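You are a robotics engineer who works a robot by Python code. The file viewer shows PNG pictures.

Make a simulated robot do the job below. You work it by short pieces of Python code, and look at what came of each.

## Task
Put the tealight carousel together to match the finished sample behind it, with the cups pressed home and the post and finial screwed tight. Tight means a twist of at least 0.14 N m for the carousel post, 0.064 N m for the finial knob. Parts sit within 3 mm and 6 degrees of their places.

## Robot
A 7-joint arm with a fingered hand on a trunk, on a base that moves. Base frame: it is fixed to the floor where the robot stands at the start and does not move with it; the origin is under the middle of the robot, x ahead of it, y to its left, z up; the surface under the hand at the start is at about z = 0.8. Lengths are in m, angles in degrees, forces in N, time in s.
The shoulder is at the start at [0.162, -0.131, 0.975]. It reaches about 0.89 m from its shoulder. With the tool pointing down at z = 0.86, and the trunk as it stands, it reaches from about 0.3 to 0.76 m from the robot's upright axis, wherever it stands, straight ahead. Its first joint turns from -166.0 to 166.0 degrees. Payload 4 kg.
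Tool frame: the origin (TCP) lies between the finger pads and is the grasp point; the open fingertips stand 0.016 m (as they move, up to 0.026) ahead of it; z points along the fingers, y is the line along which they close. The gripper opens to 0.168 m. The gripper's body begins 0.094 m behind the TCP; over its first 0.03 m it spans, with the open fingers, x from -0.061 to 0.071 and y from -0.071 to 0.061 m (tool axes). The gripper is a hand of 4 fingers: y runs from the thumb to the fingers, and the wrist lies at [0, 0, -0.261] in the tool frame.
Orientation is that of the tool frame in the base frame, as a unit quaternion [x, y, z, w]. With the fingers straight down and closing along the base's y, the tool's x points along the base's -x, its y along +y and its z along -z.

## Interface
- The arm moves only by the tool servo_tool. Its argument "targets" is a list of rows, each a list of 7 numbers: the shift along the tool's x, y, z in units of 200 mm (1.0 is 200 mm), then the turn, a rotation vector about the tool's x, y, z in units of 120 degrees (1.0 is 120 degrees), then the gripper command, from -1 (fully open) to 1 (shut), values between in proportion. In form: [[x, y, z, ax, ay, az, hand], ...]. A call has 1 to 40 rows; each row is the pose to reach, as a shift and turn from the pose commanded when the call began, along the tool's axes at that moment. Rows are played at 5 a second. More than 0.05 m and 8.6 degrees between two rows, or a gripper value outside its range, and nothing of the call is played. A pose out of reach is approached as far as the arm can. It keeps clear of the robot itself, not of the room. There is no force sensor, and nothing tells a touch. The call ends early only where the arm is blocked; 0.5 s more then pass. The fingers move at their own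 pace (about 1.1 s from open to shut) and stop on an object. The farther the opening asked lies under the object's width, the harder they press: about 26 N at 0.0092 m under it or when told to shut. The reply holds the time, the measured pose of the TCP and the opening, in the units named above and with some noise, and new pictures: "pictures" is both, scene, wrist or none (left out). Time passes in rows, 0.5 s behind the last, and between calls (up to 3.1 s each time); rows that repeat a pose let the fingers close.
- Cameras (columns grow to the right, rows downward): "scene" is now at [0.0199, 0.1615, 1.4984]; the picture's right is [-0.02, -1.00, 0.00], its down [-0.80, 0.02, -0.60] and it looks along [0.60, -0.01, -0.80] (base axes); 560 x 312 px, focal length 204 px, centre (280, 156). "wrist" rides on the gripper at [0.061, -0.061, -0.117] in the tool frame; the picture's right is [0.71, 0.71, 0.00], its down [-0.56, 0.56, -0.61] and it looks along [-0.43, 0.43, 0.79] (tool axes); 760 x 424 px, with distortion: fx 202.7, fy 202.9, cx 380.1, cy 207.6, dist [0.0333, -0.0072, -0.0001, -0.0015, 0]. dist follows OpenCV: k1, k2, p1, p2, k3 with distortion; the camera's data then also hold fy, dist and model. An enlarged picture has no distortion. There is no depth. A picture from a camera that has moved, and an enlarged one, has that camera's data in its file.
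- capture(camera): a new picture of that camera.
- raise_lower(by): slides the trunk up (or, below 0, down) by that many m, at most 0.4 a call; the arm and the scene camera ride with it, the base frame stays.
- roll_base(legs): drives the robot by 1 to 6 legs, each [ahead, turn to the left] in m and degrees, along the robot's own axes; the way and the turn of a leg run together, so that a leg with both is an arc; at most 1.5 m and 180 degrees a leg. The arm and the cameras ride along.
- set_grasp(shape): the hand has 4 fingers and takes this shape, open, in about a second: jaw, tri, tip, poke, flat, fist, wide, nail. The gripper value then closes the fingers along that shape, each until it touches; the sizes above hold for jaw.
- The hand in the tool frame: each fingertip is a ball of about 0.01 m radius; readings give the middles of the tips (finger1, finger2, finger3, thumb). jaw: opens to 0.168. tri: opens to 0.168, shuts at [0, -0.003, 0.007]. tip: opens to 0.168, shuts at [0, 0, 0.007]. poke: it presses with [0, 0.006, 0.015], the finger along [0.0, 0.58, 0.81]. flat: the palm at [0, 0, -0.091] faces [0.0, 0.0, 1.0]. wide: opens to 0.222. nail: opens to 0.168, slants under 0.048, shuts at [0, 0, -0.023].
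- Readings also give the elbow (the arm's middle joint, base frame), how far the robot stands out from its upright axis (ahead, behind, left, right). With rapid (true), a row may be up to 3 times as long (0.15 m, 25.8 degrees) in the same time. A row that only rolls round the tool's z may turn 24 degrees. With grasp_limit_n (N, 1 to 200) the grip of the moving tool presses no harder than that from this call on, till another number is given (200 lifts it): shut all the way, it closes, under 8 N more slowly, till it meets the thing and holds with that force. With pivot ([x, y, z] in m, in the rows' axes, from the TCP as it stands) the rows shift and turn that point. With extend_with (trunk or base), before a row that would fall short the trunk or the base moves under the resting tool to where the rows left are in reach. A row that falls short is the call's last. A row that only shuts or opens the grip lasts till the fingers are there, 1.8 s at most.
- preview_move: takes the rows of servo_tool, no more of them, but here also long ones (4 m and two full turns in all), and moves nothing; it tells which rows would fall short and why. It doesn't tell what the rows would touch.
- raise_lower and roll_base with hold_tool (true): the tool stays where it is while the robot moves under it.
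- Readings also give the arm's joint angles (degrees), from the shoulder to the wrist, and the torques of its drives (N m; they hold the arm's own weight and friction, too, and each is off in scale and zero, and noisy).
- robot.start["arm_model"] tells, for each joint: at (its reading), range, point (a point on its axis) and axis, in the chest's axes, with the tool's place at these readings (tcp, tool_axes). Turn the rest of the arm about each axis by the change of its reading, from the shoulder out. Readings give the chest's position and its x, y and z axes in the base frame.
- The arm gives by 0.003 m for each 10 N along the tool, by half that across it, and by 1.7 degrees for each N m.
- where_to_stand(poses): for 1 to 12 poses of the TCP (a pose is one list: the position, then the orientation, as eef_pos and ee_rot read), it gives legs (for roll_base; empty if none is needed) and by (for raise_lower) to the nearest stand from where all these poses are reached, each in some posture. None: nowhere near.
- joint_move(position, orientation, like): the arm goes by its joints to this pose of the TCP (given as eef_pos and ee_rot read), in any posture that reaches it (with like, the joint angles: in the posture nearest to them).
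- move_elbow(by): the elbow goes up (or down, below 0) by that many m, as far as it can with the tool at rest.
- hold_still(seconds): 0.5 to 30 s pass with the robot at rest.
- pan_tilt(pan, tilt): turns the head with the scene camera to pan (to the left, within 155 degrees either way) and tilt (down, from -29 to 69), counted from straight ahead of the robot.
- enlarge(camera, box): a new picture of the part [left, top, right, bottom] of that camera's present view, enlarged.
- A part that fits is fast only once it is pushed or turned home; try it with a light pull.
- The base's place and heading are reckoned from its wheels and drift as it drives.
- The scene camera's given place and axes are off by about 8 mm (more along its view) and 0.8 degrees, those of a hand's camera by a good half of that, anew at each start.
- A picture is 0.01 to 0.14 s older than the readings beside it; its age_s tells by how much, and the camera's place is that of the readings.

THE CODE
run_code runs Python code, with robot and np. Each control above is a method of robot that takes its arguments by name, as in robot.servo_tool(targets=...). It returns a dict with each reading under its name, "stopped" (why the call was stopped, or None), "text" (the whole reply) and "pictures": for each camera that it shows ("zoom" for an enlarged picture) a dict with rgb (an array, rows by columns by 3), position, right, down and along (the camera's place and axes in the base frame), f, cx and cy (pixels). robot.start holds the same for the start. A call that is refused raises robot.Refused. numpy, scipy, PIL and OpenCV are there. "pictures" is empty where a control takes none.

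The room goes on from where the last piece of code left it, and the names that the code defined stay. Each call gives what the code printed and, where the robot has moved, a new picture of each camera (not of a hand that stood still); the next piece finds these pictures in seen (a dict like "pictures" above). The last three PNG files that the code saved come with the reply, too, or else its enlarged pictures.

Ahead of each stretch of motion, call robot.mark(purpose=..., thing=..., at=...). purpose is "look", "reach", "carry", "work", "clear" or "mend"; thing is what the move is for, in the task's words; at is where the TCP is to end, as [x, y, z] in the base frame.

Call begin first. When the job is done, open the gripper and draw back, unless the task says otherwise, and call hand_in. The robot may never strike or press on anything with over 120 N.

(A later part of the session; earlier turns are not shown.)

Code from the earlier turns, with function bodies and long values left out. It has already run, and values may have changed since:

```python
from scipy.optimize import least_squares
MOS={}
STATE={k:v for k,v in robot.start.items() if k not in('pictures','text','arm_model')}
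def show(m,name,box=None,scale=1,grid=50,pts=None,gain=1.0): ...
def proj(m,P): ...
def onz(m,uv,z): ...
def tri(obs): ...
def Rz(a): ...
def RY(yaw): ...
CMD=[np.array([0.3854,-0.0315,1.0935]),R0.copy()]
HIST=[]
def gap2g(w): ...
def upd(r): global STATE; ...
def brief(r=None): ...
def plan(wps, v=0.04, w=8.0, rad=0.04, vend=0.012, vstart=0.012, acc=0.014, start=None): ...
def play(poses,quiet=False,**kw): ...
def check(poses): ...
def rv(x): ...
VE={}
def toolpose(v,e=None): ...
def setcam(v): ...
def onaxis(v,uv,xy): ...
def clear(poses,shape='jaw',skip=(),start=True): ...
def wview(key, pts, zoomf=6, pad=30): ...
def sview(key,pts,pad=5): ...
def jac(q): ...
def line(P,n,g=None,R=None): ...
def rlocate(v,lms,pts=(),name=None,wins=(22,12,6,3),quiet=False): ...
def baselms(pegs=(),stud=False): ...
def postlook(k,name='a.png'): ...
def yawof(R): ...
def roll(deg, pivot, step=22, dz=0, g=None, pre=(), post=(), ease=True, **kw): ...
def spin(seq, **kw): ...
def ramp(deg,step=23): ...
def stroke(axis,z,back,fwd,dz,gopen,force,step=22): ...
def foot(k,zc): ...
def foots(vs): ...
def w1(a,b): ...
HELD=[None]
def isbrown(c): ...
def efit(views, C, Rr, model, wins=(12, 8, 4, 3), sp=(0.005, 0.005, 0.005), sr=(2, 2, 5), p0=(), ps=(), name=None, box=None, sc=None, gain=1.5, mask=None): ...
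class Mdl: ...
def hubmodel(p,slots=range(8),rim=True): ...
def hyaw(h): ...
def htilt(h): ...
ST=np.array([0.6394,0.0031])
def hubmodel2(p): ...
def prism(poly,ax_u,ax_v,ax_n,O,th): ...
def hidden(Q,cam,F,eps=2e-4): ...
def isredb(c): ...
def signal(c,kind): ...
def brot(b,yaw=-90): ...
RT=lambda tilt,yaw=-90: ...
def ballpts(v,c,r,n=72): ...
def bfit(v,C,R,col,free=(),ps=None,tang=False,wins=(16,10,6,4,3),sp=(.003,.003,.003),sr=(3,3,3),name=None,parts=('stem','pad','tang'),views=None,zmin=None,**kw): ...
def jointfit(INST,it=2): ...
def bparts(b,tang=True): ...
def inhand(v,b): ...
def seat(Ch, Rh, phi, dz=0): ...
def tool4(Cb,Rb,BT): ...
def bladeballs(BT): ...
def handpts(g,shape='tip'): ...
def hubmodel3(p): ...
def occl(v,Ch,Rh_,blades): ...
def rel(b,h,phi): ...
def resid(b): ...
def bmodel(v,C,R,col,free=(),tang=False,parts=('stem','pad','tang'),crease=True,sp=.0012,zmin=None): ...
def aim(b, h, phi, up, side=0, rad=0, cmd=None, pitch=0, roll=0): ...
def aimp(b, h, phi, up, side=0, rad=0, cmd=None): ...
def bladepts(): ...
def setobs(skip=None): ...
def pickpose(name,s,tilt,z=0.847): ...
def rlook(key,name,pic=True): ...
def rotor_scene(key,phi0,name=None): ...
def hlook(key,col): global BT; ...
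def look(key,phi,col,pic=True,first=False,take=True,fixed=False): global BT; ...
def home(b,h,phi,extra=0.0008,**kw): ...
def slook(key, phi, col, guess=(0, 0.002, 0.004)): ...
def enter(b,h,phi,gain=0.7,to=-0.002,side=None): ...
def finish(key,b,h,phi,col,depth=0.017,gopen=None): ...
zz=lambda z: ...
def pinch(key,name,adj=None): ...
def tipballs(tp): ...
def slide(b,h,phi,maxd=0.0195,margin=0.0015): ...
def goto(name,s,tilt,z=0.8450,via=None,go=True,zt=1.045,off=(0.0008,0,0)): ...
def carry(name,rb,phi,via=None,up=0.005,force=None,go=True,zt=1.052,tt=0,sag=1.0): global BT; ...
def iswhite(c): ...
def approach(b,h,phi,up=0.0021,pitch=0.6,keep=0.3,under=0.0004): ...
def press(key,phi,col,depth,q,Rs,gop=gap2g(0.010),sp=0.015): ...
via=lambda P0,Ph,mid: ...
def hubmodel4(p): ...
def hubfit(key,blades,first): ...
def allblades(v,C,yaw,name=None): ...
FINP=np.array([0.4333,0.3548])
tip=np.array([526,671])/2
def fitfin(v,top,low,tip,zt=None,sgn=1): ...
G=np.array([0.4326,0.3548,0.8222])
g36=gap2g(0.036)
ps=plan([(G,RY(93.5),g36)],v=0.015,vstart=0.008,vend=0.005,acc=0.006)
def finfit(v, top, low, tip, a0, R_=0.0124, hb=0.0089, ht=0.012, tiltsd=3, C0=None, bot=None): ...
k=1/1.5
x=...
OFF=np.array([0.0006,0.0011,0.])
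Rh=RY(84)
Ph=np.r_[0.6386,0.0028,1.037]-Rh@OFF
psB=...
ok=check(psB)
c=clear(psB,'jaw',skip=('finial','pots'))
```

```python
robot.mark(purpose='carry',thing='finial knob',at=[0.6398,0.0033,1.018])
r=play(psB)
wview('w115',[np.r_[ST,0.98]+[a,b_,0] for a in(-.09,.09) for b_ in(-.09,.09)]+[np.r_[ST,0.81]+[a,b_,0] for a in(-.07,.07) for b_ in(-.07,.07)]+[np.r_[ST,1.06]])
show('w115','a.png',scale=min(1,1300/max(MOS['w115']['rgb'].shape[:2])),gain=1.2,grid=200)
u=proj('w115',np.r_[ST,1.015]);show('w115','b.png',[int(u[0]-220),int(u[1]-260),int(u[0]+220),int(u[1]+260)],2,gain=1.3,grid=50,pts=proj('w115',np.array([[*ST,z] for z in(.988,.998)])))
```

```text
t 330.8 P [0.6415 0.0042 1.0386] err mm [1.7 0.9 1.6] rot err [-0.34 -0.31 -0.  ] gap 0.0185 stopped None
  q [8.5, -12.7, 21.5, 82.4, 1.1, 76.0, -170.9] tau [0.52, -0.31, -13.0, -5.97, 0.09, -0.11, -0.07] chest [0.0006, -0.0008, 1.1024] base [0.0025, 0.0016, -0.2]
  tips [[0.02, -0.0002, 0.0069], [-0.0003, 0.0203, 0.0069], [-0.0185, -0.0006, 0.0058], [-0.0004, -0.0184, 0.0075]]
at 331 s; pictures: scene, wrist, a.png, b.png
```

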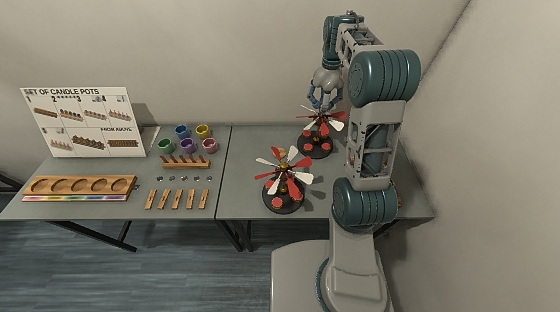

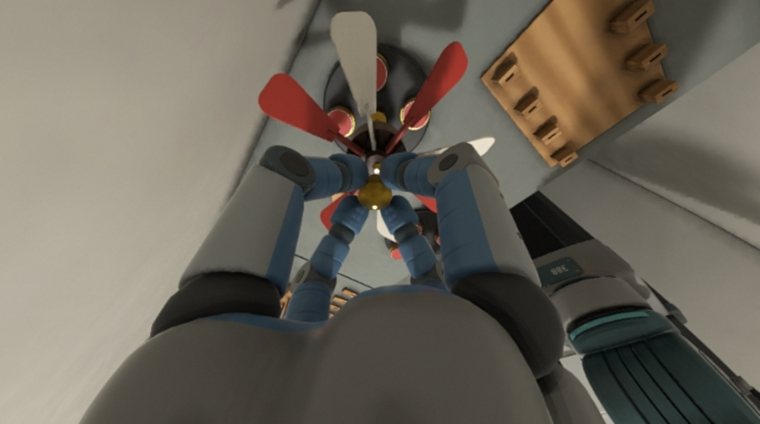

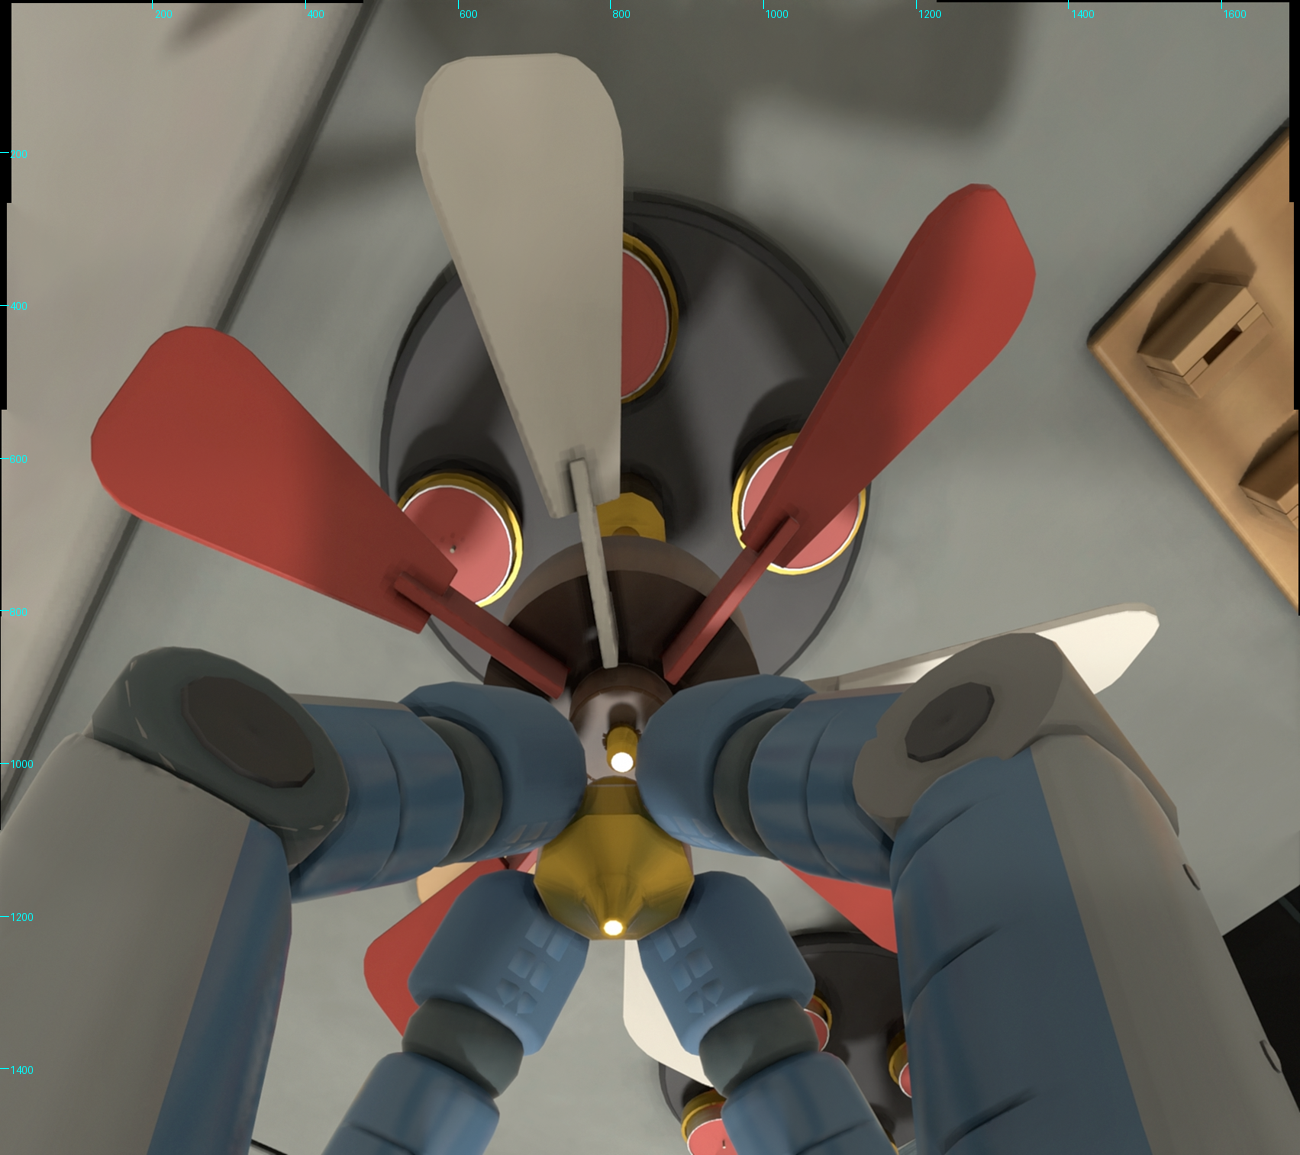

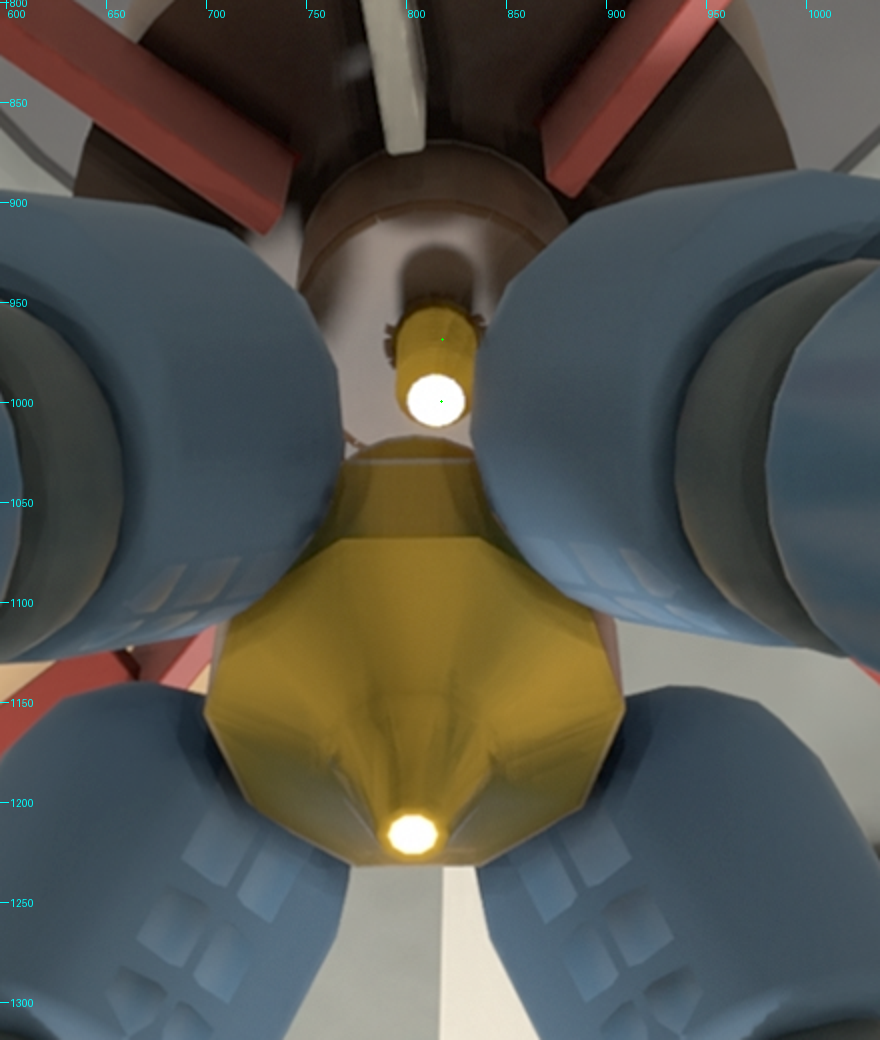

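```python
u=proj('w115',np.r_[ST,1.015]);o=np.array([int(u[0]-220),int(u[1]-260)]);q=lambda a,b:o+np.array([a,b])/2
rlocate('w115',baselms(),pts=[])
x,Rr=finfit('w115',{0:q(342,538),1:q(478,537),3:q(625,708),4:q(584,806),5:q(479,865),6:q(356,865),7:q(249,806),8:q(204,710)},{0:q(341,461),1:q(474,460)},q(413,834),-33)
sp=onz('w115',q(436,401),0.998);print('spindle',sp)
bot=x[:3]+Rr@[0,0,-.0205];print('finial bottom',bot,'offset to spindle mm',1000*(sp-bot), 'if upright',1000*(sp-x[:3]))
sview('s115',[np.r_[ST,1.02]+[a,b_,c] for a in(-.02,.02) for b_ in(-.02,.02) for c in(-.03,.03)],pad=2)
u=proj('s115',np.r_[ST,1.015]);show('s115','a.png',[int(u[0]-70),int(u[1]-60),int(u[0]+70),int(u[1]+60)],8,gain=1.5,grid=10,pts=proj('s115',np.array([sp,bot,x[:3]])))
print(toolpose('w115')[0])
```

```text
w115 located [-0.15  0.09 -0.3 ] [-0.    0.    0.02] sd [0.22 0.23 0.38] ([(7, 0.4), (9, 0.1), (18, 0.4), (2, 2.4), (1, 2.0), (40, 1.7)], [])
ring [0.6405 0.0039 1.0371] tilt [-0.12 -0.89] yaw -32.8 rms 0.84 in tool mm [0.44 0.85 1.19] axis in tool [0.3 0.6]
spindle [0.6397 0.0033 0.998 ]
finial bottom [0.6408 0.0039 1.0166] offset to spindle mm [ -1.1221  -0.5873 -18.6114] if upright [ -0.8052  -0.6296 -39.1089]
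[0.6414 0.0043 1.0383]
at 331 s; pictures: a.png
```

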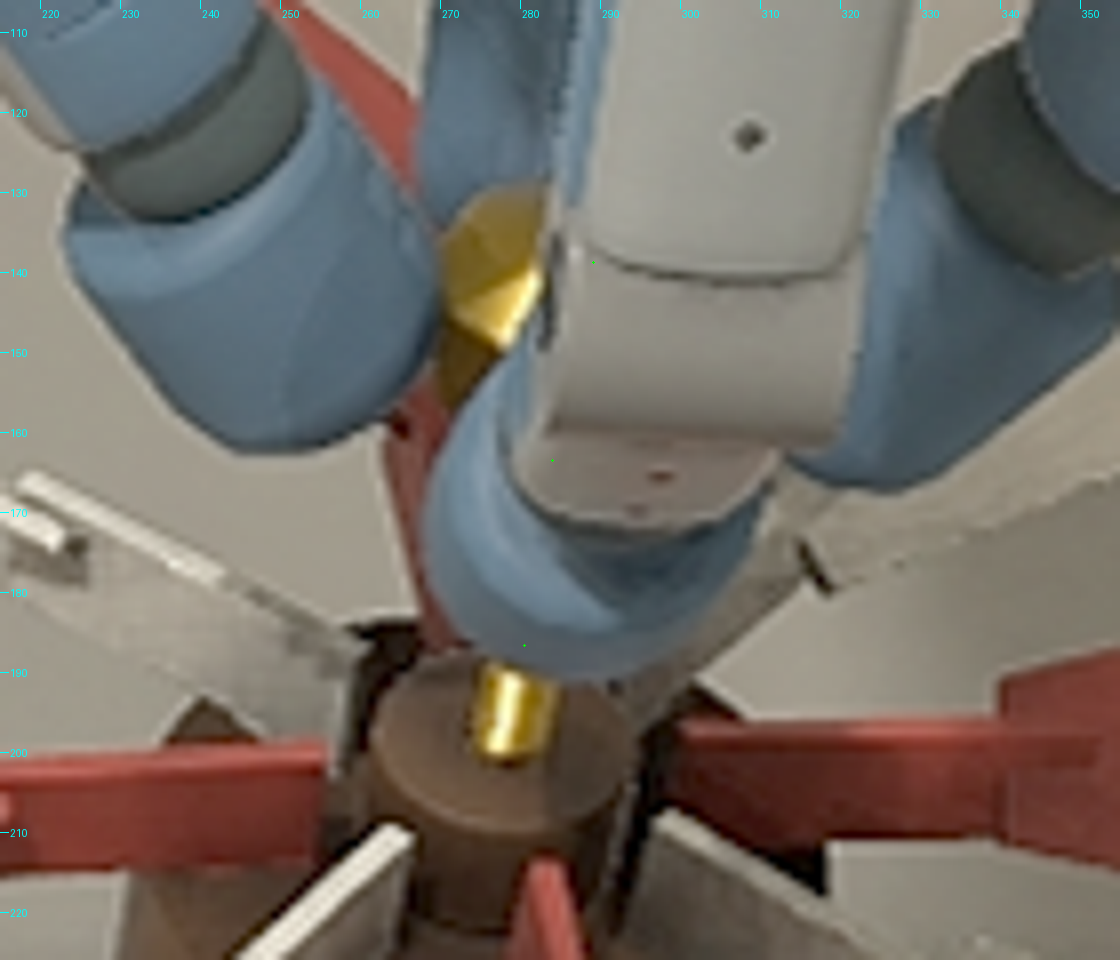

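```python
OFF=np.array([0.00045,0.0009,0.0012])
robot.mark(purpose='carry',thing='finial knob',at=[0.6393,0.003,1.018])
r=play(plan([((0.6393,0.0030,1.022),None,None)],v=0.006,vstart=0.005,vend=0.003,acc=0.004))
def fincheck(key,name='a.png'):
    wview(key,[np.r_[ST,0.98]+[a,b_,0] for a in(-.03,.03) for b_ in(-.03,.03)]+[np.r_[ST,0.81]+[a,b_,0] for a in(-.07,.07) for b_ in(-.07,.07)]+[np.r_[ST,1.06]])
    rlocate(key,baselms(),pts=[])
    P,R=toolpose(key);ring=P+R@OFF;bot=P+R@(OFF+[0,0,.0205])
    print('TCP',np.round(P,4),'ring',np.round(ring,4),'bottom',np.round(bot,4),'to spindle mm',np.round(1000*(np.array([.6396,.0032,.998])-bot),2))
    u=proj(key,np.r_[ST,1.005]);show(key,name,[int(u[0]-220),int(u[1]-260),int(u[0]+220),int(u[1]+260)],2,gain=1.3,grid=50,pts=np.vstack([proj(key,np.array([[.6396,.0032,.988]])+.011*np.array([[np.cos(a),np.sin(a),0] for a in np.radians(np.arange(0,360,10))])),proj(key,np.array([ring+[0,0,.012]]))]))
fincheck('w116')
```

```text
t 331.9 P [0.639  0.0041 1.0219] err mm [-0.3  1.1 -0.1] rot err [ 0.07 -0.25  0.16] gap 0.0185 stopped None
  q [8.9, -12.7, 21.9, 84.9, -0.6, 72.9, -169.6] tau [0.2, -0.14, -12.7, -6.1, 0.06, -0.13, 0.01] chest [0.0004, -0.0008, 1.1024] base [0.0025, 0.0016, -0.2]
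  tips [[0.02, -0.0002, 0.0069], [-0.0003, 0.0203, 0.0069], [-0.0185, -0.0006, 0.0058], [-0.0004, -0.0184, 0.0075]]
w116 located [ 1.24  1.49 -0.01] [ 0.05 -0.02  0.01] sd [0.23 0.27 0.37] ([(7, 1.5), (1, 2.6), (3, 0.6), (2, 2.0), (45, 0.7)], [])
TCP [0.6402 0.0056 1.0219] ring [0.6393 0.0052 1.0207] bottom [0.6394 0.0053 1.0002] to spindle mm [ 0.19 -2.08 -2.19]
at 332 s; pictures: scene, wrist, a.png
```

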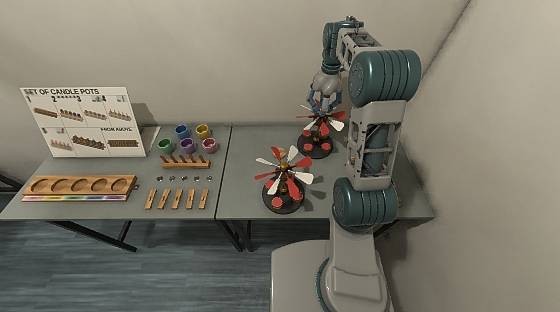

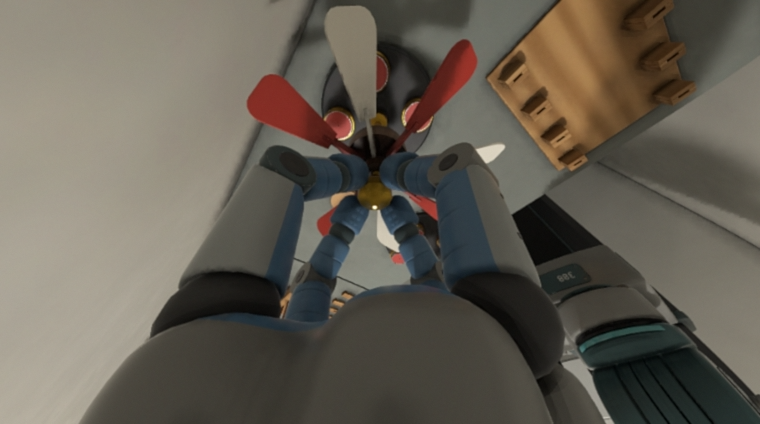

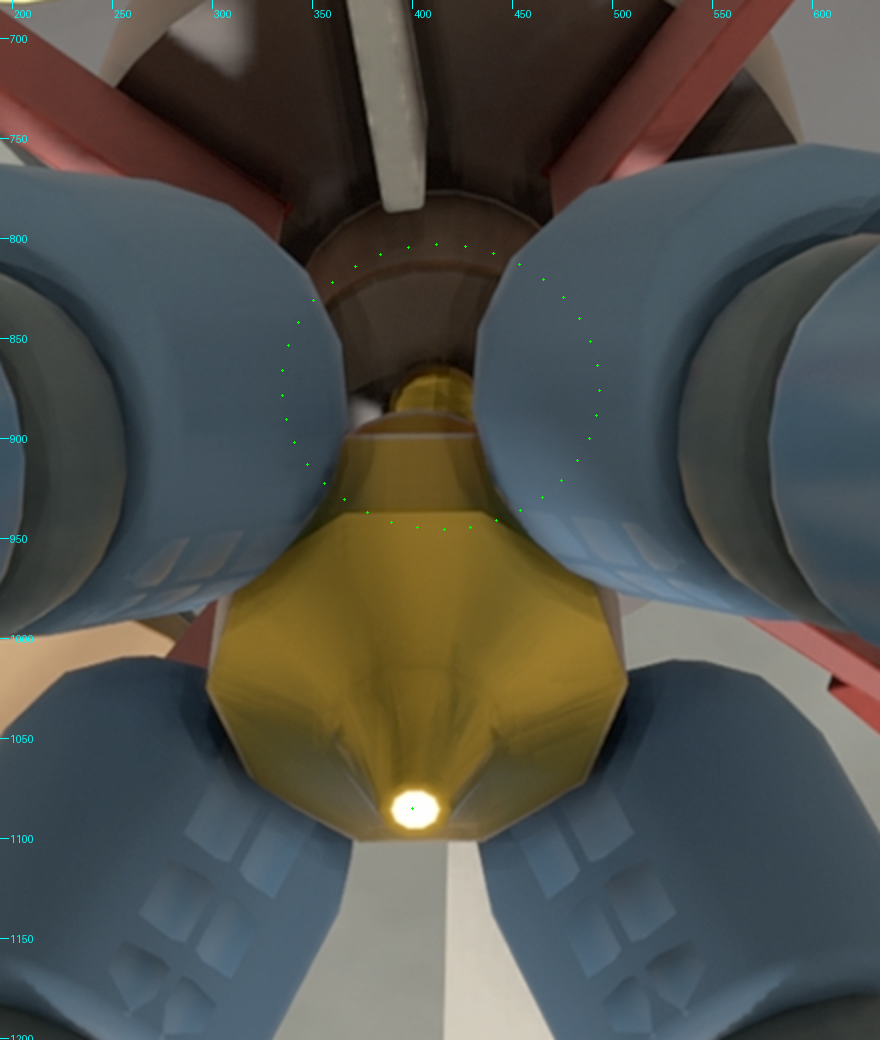

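```python
u=proj('w116',np.r_[ST,1.005]);o6=np.array([int(u[0]-220),int(u[1]-260)]);q6=lambda a,b:o6+np.array([a,b])/2
VE['w116']=np.zeros(6);setcam('w116')
pairs=[((388,153),(387,211),.9883),((424,150),(424,207),.9883),((541,122),(549,174),.976),((299,156),(291,209),.976),((432,141),(435,190),.976),((432,202),(435,262),.988),((436,305),(436,373),.988)]
for a,b,z in pairs:
    A_=onz('w115',q(*a),z);B_=onz('w116',q6(*b),z);print(np.round(A_,4),np.round(1000*(A_-B_),2))
show('w116','a.png',scale=1,gain=1.2,grid=100)
```

```text
[ 0.6515 -0.0059  0.9883] [1.94 0.73 0.  ]
[ 0.6496 -0.0077  0.9883] [1.79 0.69 0.  ]
[ 0.6411 -0.0111  0.976 ] [1.84 0.41 0.  ]
[0.6538 0.0026 0.976 ] [2.02 0.54 0.  ]
[ 0.6466 -0.0047  0.976 ] [1.87 0.78 0.  ]
[ 0.6467 -0.0049  0.988 ] [1.92 0.79 0.  ]
[0.6414 0.0012 0.988 ] [1.88 0.51 0.  ]
at 332 s; pictures: a.png
```

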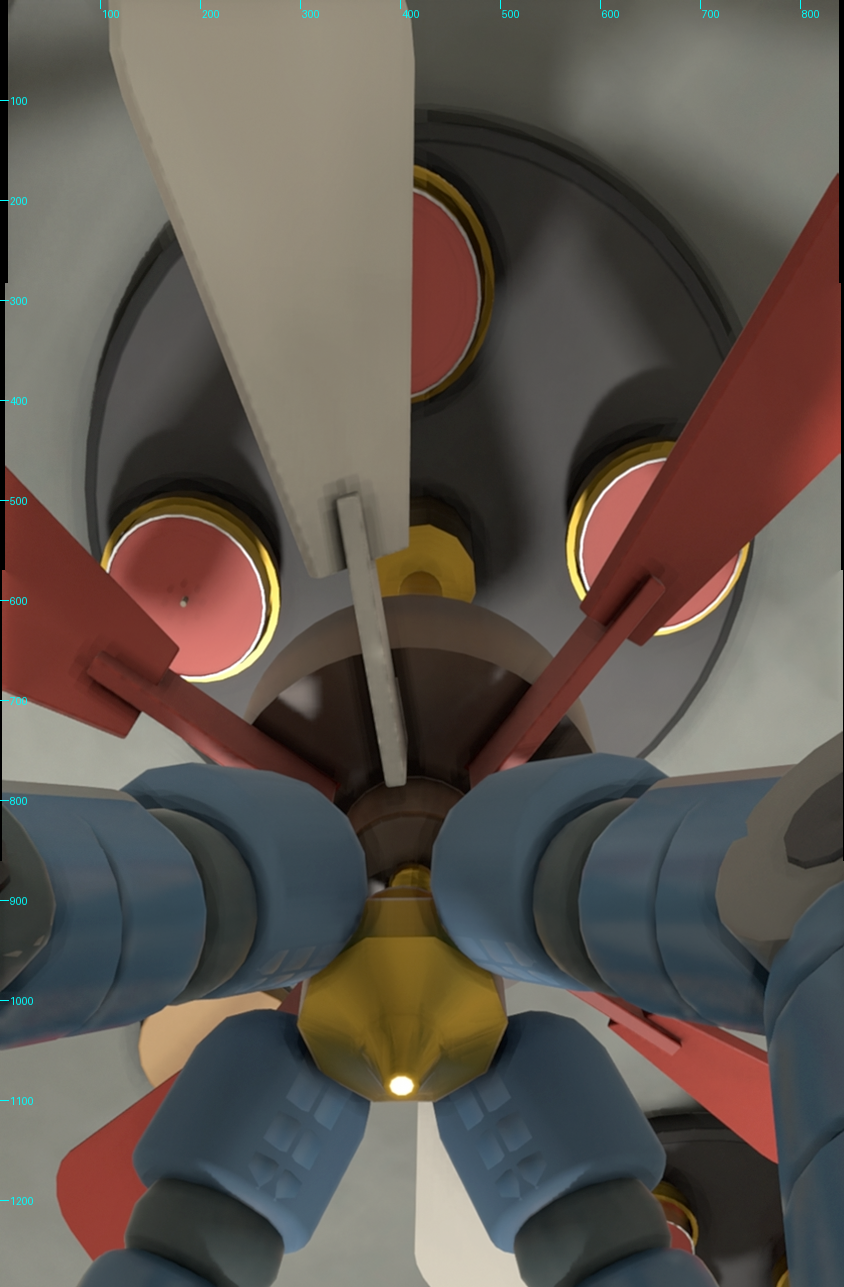

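```python
robot.mark(purpose='carry',thing='finial knob',at=[0.6387,0.0021,1.0175])
ps=[(np.array(p),CMD[1],1.0) for p in[(0.6388,0.0022,1.0215),(0.6387,0.0021,1.0205),(0.6387,0.0021,1.0195),(0.6387,0.0021,1.0185),(0.6387,0.0021,1.0175)]]
r=play(ps)
def fincheck(key,name='a.png'):
    wview(key,[np.r_[ST,0.98]+[a,b_,0] for a in(-.03,.03) for b_ in(-.03,.03)]+[np.r_[ST,0.85],np.r_[ST,1.05]])
    P,R=toolpose(key);ring=P+R@OFF
    u=proj(key,P+R@[0,0,.016]);o=np.array([int(u[0]-220),int(u[1]-260)]);show(key,name,[*o,*(o+[440,520])],2,gain=1.3,grid=50,pts=proj(key,np.array([ring+[0,0,.012]])))
    return lambda a,b:o+np.array([a,b])/2
q7=fincheck('w117')
```

```text
t 333.4 P [0.6392 0.0023 1.0171] err mm [ 0.5  0.2 -0.4] rot err [ 0.07 -0.25  0.16] gap 0.0185 stopped None
  q [9.1, -12.8, 21.9, 85.8, -0.6, 72.1, -169.8] tau [0.25, -0.03, -12.37, -6.19, -0.05, -0.11, 0.04] chest [0.0004, -0.0008, 1.1024] base [0.0025, 0.0016, -0.2]
  tips [[0.02, -0.0002, 0.0069], [-0.0003, 0.0203, 0.0069], [-0.0185, -0.0006, 0.0058], [-0.0004, -0.0184, 0.0075]]
at 333 s; pictures: scene, wrist, a.png
```

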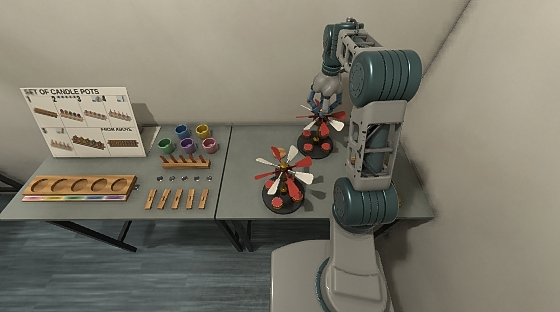

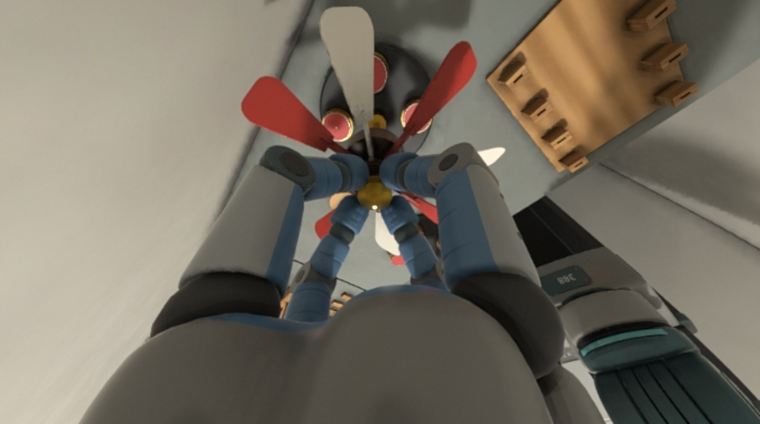

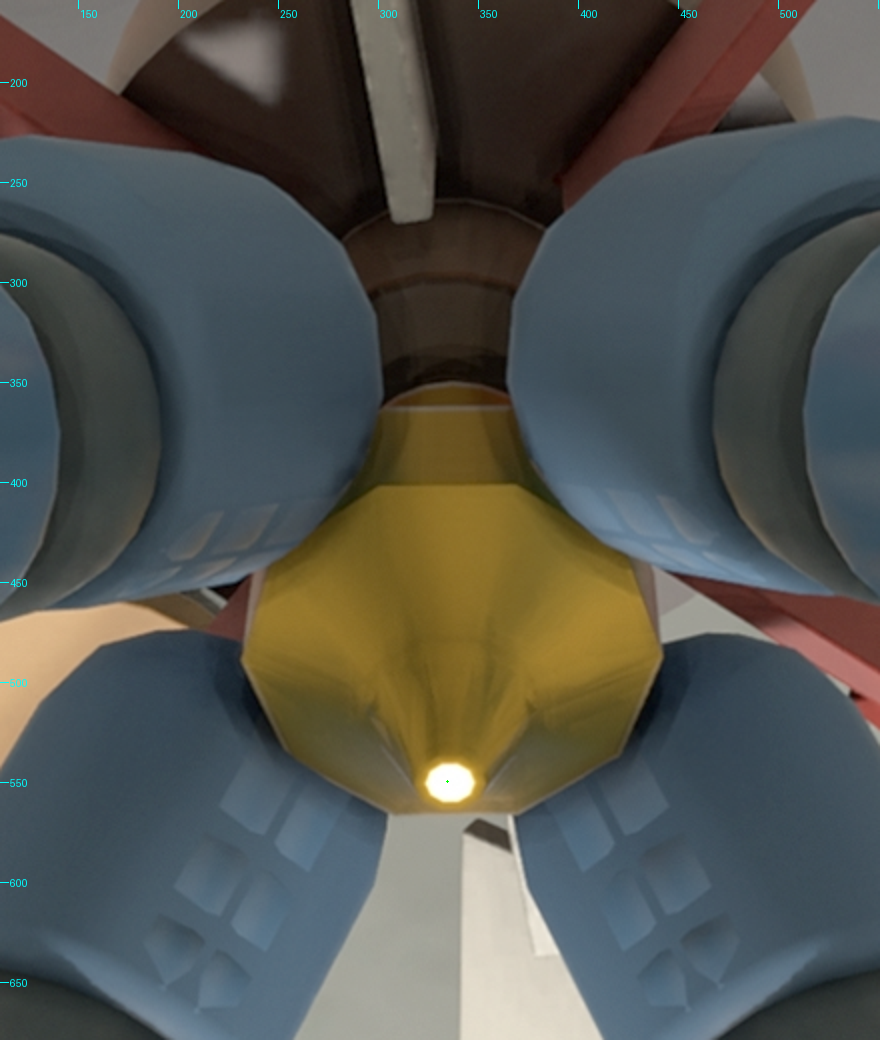

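```python
pairs=[((388,153),(391,223),.9883),((424,150),(432,219),.9883),((432,141),(443,199),.976),((432,202),(443,277),.988)]
for a,b,z in pairs:
    A_=onz('w115',q(*a),z);B_=onz('w117',q7(*b),z);print(np.round(A_,4),np.round(1000*(A_-B_),2))
r=play(line((0.6388,0.0022,1.0150),3))
q8=fincheck('w118')
```

```text
[ 0.6515 -0.0059  0.9883] [0.61 0.93 0.  ]
[ 0.6496 -0.0077  0.9883] [0.63 1.03 0.  ]
[ 0.6466 -0.0047  0.976 ] [0.6  1.01 0.  ]
[ 0.6467 -0.0049  0.988 ] [0.83 0.96 0.  ]
t 334.2 P [0.6388 0.0028 1.0154] err mm [0.  0.6 0.4] rot err [ 0.07 -0.25  0.16] gap 0.0185 stopped None
  q [9.1, -12.9, 21.9, 86.2, -0.6, 71.6, -169.8] tau [0.9, -0.33, -12.63, -5.57, 0.05, 0.2, 0.0] chest [0.0005, -0.0008, 1.1024] base [0.0025, 0.0016, -0.2]
  tips [[0.02, -0.0002, 0.0069], [-0.0003, 0.0203, 0.0069], [-0.0185, -0.0006, 0.0058], [-0.0004, -0.0184, 0.0075]]
at 334 s; pictures: scene, wrist, a.png
```

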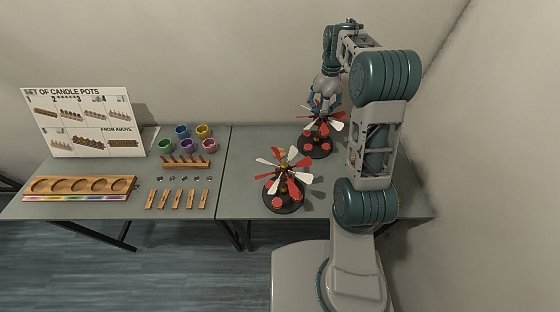

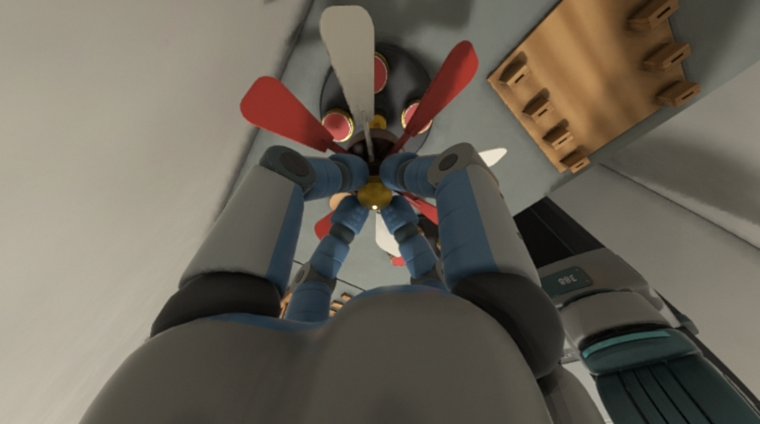

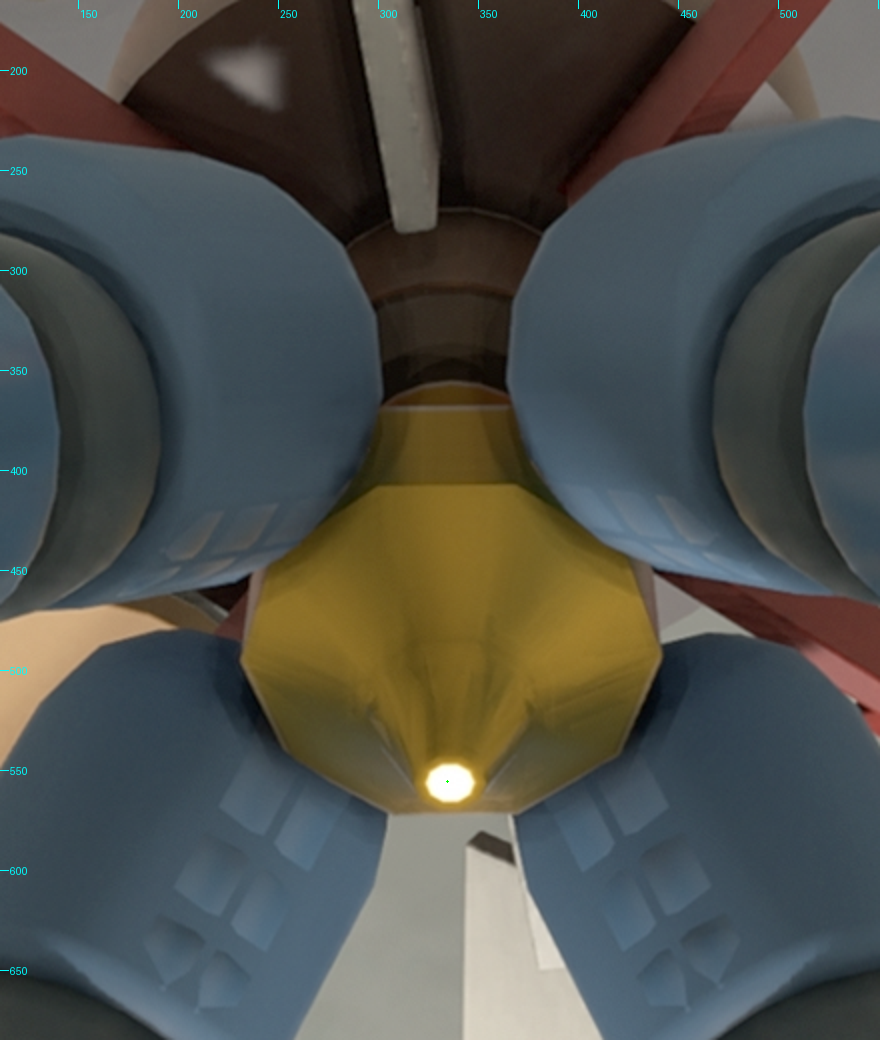

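```python
robot.mark(purpose='work',thing='finial knob',at=[0.638,0.002,1.011])
r=roll(330,OFF,step=22,dz=0.002,grasp_limit_n=3)
q9=fincheck('w119')
print(CMD[0],yawof(CMD[1]))
```

```text
t 337.7 P [0.6386 0.0037 1.0153] err mm [0.1 1.1 2.3] rot err [ 0.16  0.03 -0.17] gap 0.0188 stopped None
  q [-28.1, 38.1, 27.6, 78.2, -0.5, 74.3, 146.7] tau [0.14, 0.34, -12.96, -5.02, 0.2, 0.89, 0.02] chest [0.0006, 0.0003, 1.1022] base [0.0025, 0.0016, -0.2]
  tips [[0.0208, -0.0004, 0.0072], [-0.0003, 0.0203, 0.0069], [-0.0189, 0.0005, 0.0071], [-0.0004, -0.0184, 0.0075]]
[0.6385 0.0026 1.013 ] -245.99999999999997
at 338 s; pictures: scene, wrist, a.png
```

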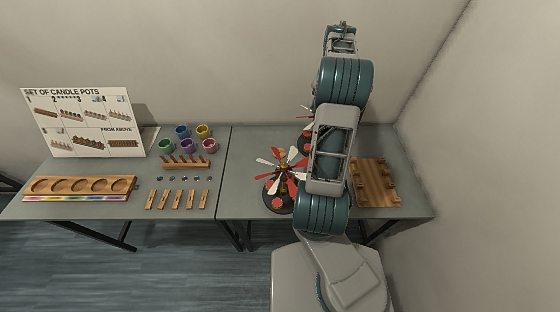

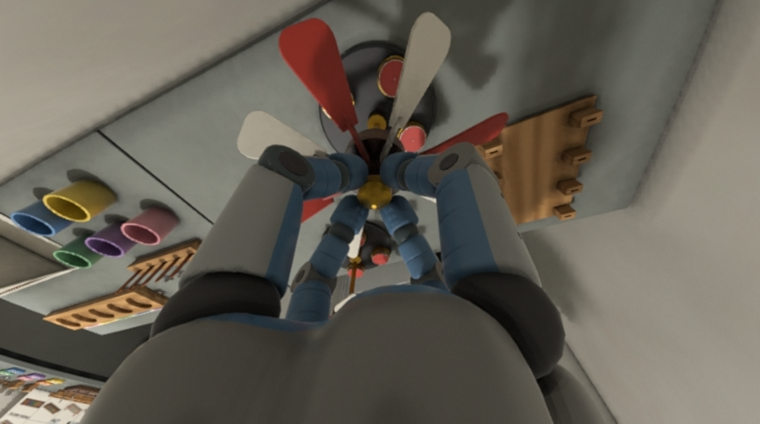

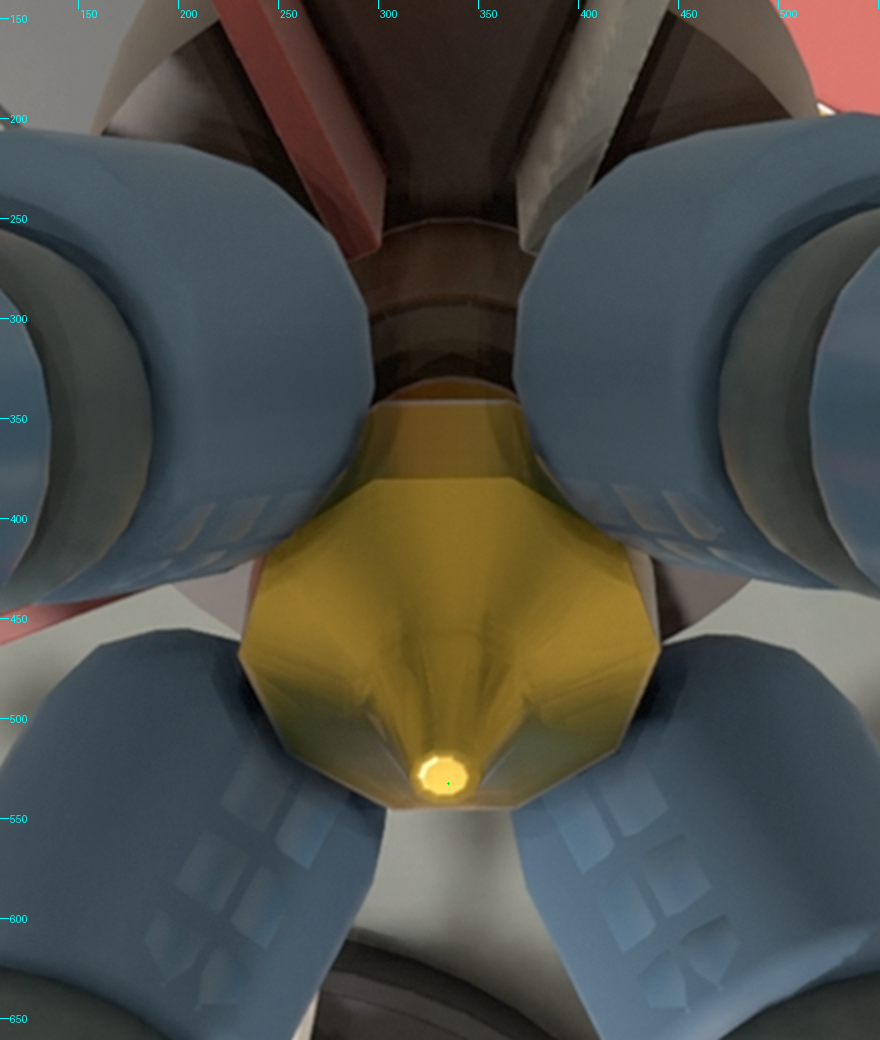

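```python
def finh(v,q,boss,rim,band,tip,bossb=None):
    # shift the axis along the camera's direction until the boss's top edge is at 0.988, then read the finial's heights
    o=MOS[v]['position'];ax=np.array([.6396,.0032])
    for it in range(3):
        d=o[:2]-ax;d/=np.linalg.norm(d)
        e=onz(v,q(*boss),.988)[:2];ax=ax+d*((e-ax)@d-.0108)
    out=[onaxis(v,q(*rim),ax+.007*d)[0],onaxis(v,q(*band),ax+.0118*d)[0],onaxis(v,q(*tip),ax)[0]]
    if bossb: out.append(onaxis(v,q(*bossb),ax+.0108*d)[0])
    print(v,'rim, band top, tip, (boss foot)',np.round(out,4),'axis',np.round(ax,4),'TCP z',toolpose(v)[0][2])
finh('w117',q7,(443,277),(448,382),(448,485),(449,782),(443,199))
finh('w118',q8,(447,284),(448,381),(448,485),(449,782),(447,207))
finh('w119',q9,(445,297),(448,378),(446,478),(443,775),(445,219))
for h in HIST[-5:]: print(h['eef_pos'],h['joint torques'])
```

```text
w117 rim, band top, tip, (boss foot) [0.9952 1.016  1.0279 0.976 ] axis [0.6397 0.003 ] TCP z 1.0171
w118 rim, band top, tip, (boss foot) [0.994  1.0149 1.0267 0.9763] axis [0.6396 0.0033] TCP z 1.0154
w119 rim, band top, tip, (boss foot) [0.9918 1.0124 1.0247 0.9763] axis [0.6378 0.004 ] TCP z 1.0153
[0.6415, 0.0042, 1.0386] [0.52, -0.31, -13.0, -5.97, 0.09, -0.11, -0.07]
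[0.639, 0.0041, 1.0219] [0.2, -0.14, -12.7, -6.1, 0.06, -0.13, 0.01]
[0.6392, 0.0023, 1.0171] [0.25, -0.03, -12.37, -6.19, -0.05, -0.11, 0.04]
[0.6388, 0.0028, 1.0154] [0.9, -0.33, -12.63, -5.57, 0.05, 0.2, 0.0]
[0.6386, 0.0037, 1.0153] [0.14, 0.34, -12.96, -5.02, 0.2, 0.89, 0.02]
at 338 s; pictures: none, as the robot has not moved
```

```python
HELD[0]=None
g33=gap2g(0.033)
r=stroke((0.6378,0.0022),1.0142,306,320,0.0012,g33,3)
q10=fincheck('w120')
print(CMD[0],yawof(CMD[1])%360)
```

```text
t 346.6 P [0.6378 0.0034 1.0135] err mm [0.  1.2 0.5] rot err [ 0.24  0.1  -0.18] gap 0.0201 stopped None
  q [-29.5, 40.1, 28.1, 77.5, -0.7, 74.4, 160.3] tau [0.1, 0.02, -13.1, -5.98, -0.08, 0.21, 0.01] chest [0.0003, 0.0003, 1.1018] base [0.0025, 0.0016, -0.2]
  tips [[0.02, 0.0003, 0.0066], [0.0002, 0.0188, 0.0072], [-0.0201, -0.0005, 0.0071], [0.0, -0.0215, 0.0065]]
[0.6378 0.0022 1.013 ] 100.0
at 347 s; pictures: scene, wrist, a.png
```

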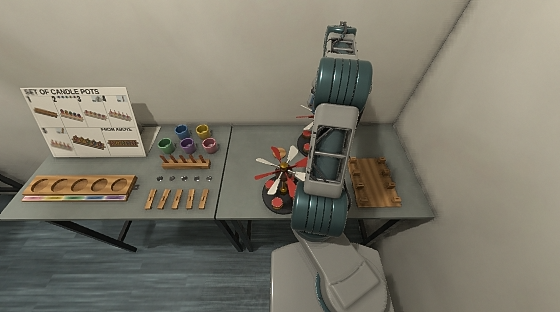

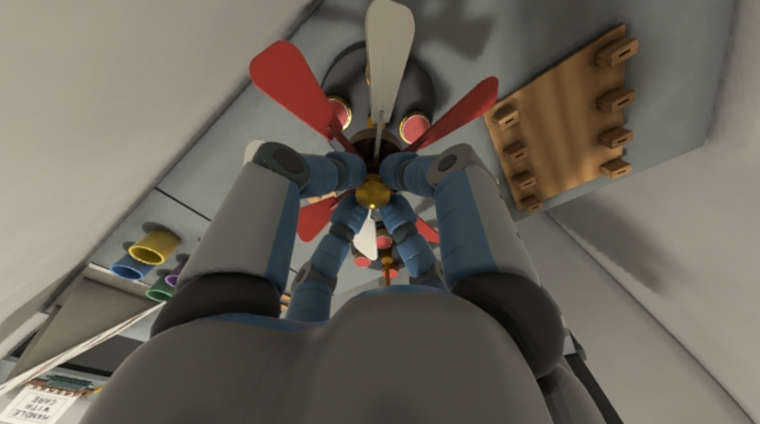

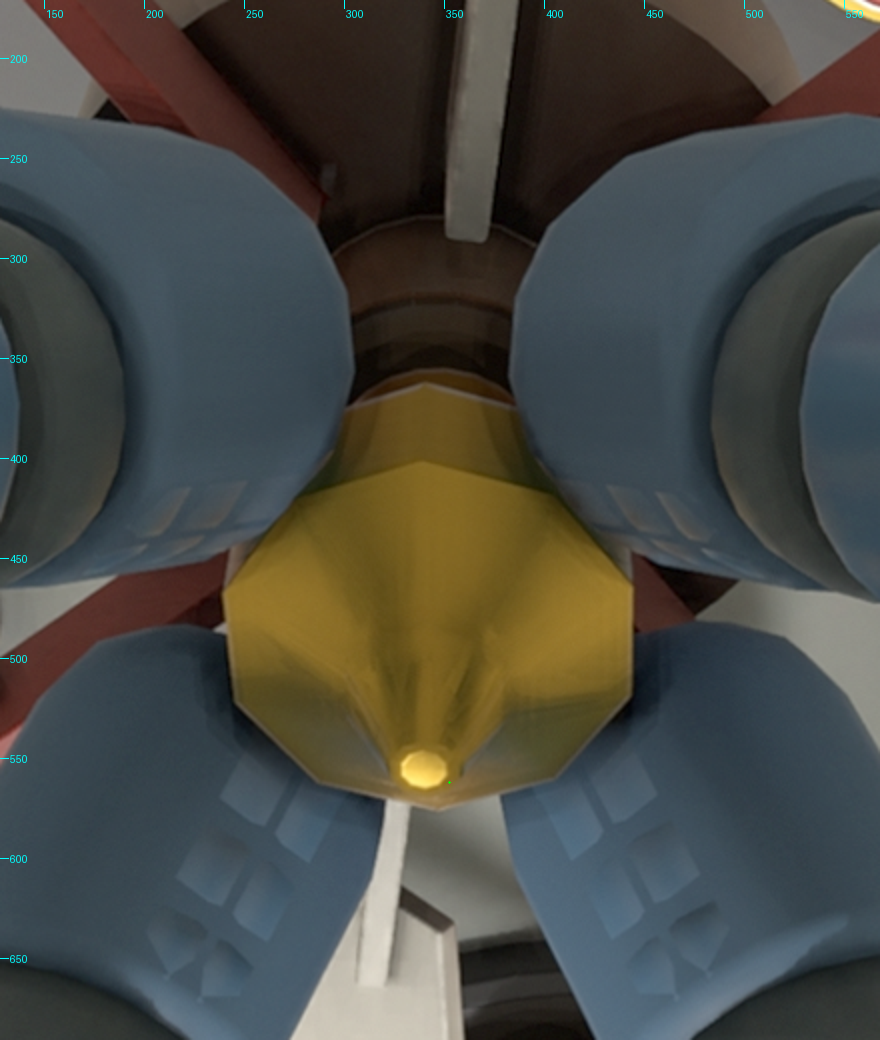

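```python
finh('w120',q10,(432,299),(430,369),(424,464),(424,769),(432,217))
print(STATE['joint torques'],STATE['elbow'] if 'elbow' in STATE else STATE.keys())
```

```text
w120 rim, band top, tip, (boss foot) [0.9903 1.0103 1.0233 0.9759] axis [0.6382 0.0043] TCP z 1.0135
[0.1, 0.02, -13.1, -5.98, -0.08, 0.21, 0.01] [0.3588, 0.0545, 1.3156]
at 347 s; pictures: none, as the robot has not moved
```

```python
r=stroke((0.6383,0.0022),1.0130,320,320,0.0010,g33,3)
q11=fincheck('w121')
print(CMD[0],yawof(CMD[1])%360)
```

```text
t 355.3 P [0.637  0.0033 1.0122] err mm [-1.3  1.1  0.2] rot err [0.   0.   0.14] gap 0.0217 stopped None
  q [-29.4, 39.8, 28.1, 77.9, -0.1, 74.0, 159.8] tau [0.46, -0.66, -13.58, -5.9, 0.0, 0.11, -0.04] chest [0.0002, 0.0002, 1.1024] base [0.0025, 0.0016, -0.2]
  tips [[0.02, 0.0003, 0.0066], [0.0002, 0.0188, 0.0072], [-0.0201, -0.0005, 0.0071], [0.0, -0.0215, 0.0065]]
[0.6383 0.0022 1.012 ] 100.0
at 355 s; pictures: scene, wrist, a.png
```

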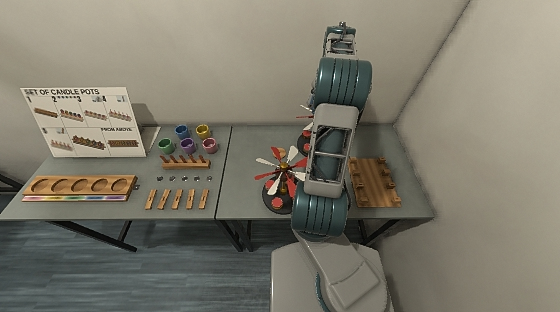

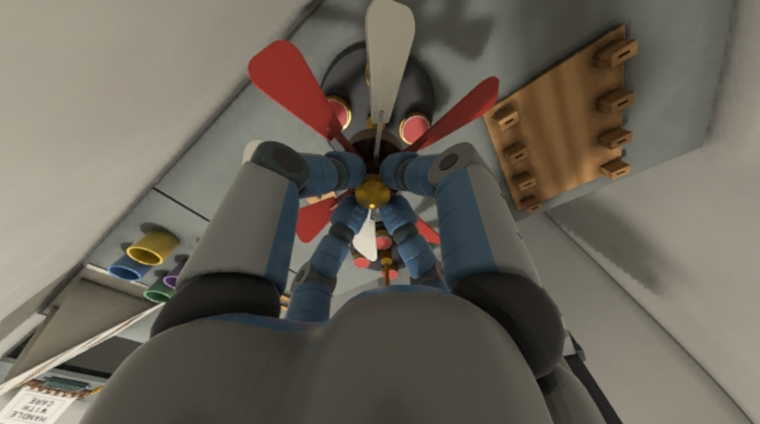

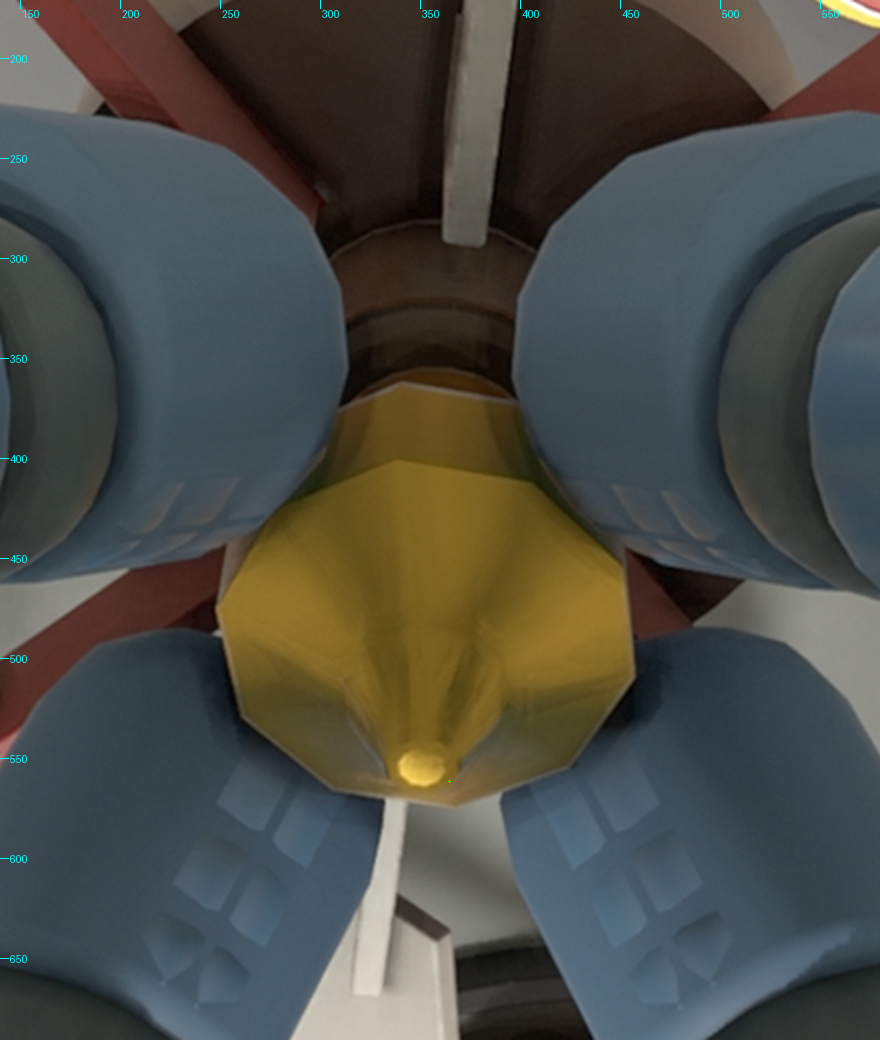

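```python
finh('w121',q11,(430,303),(428,368),(424,464),(421,767),(430,220))
r=stroke((0.6383,0.0022),1.0120,320,320,0.0007,g33,3)
q12=fincheck('w122')
print(CMD[0],yawof(CMD[1])%360)
```

```text
w121 rim, band top, tip, (boss foot) [0.9896 1.0098 1.0224 0.9758] axis [0.6381 0.0044] TCP z 1.0122
t 364.2 P [0.6374 0.0037 1.0119] err mm [-0.9  1.5  0.6] rot err [ 0.19 -0.31  0.14] gap 0.0201 stopped None
  q [-31.4, 42.4, 28.5, 76.9, -0.8, 74.3, 159.5] tau [1.01, 0.37, -13.46, -5.21, 0.34, 0.39, 0.01] chest [-0.0001, 0.0007, 1.1019] base [0.0025, 0.0016, -0.2]
  tips [[0.0215, 0.0001, 0.0074], [0.0003, 0.0196, 0.0055], [-0.0189, -0.0005, 0.0069], [0.0, -0.0215, 0.0065]]
[0.6383 0.0022 1.0113] 100.0
at 364 s; pictures: scene, wrist, a.png
```

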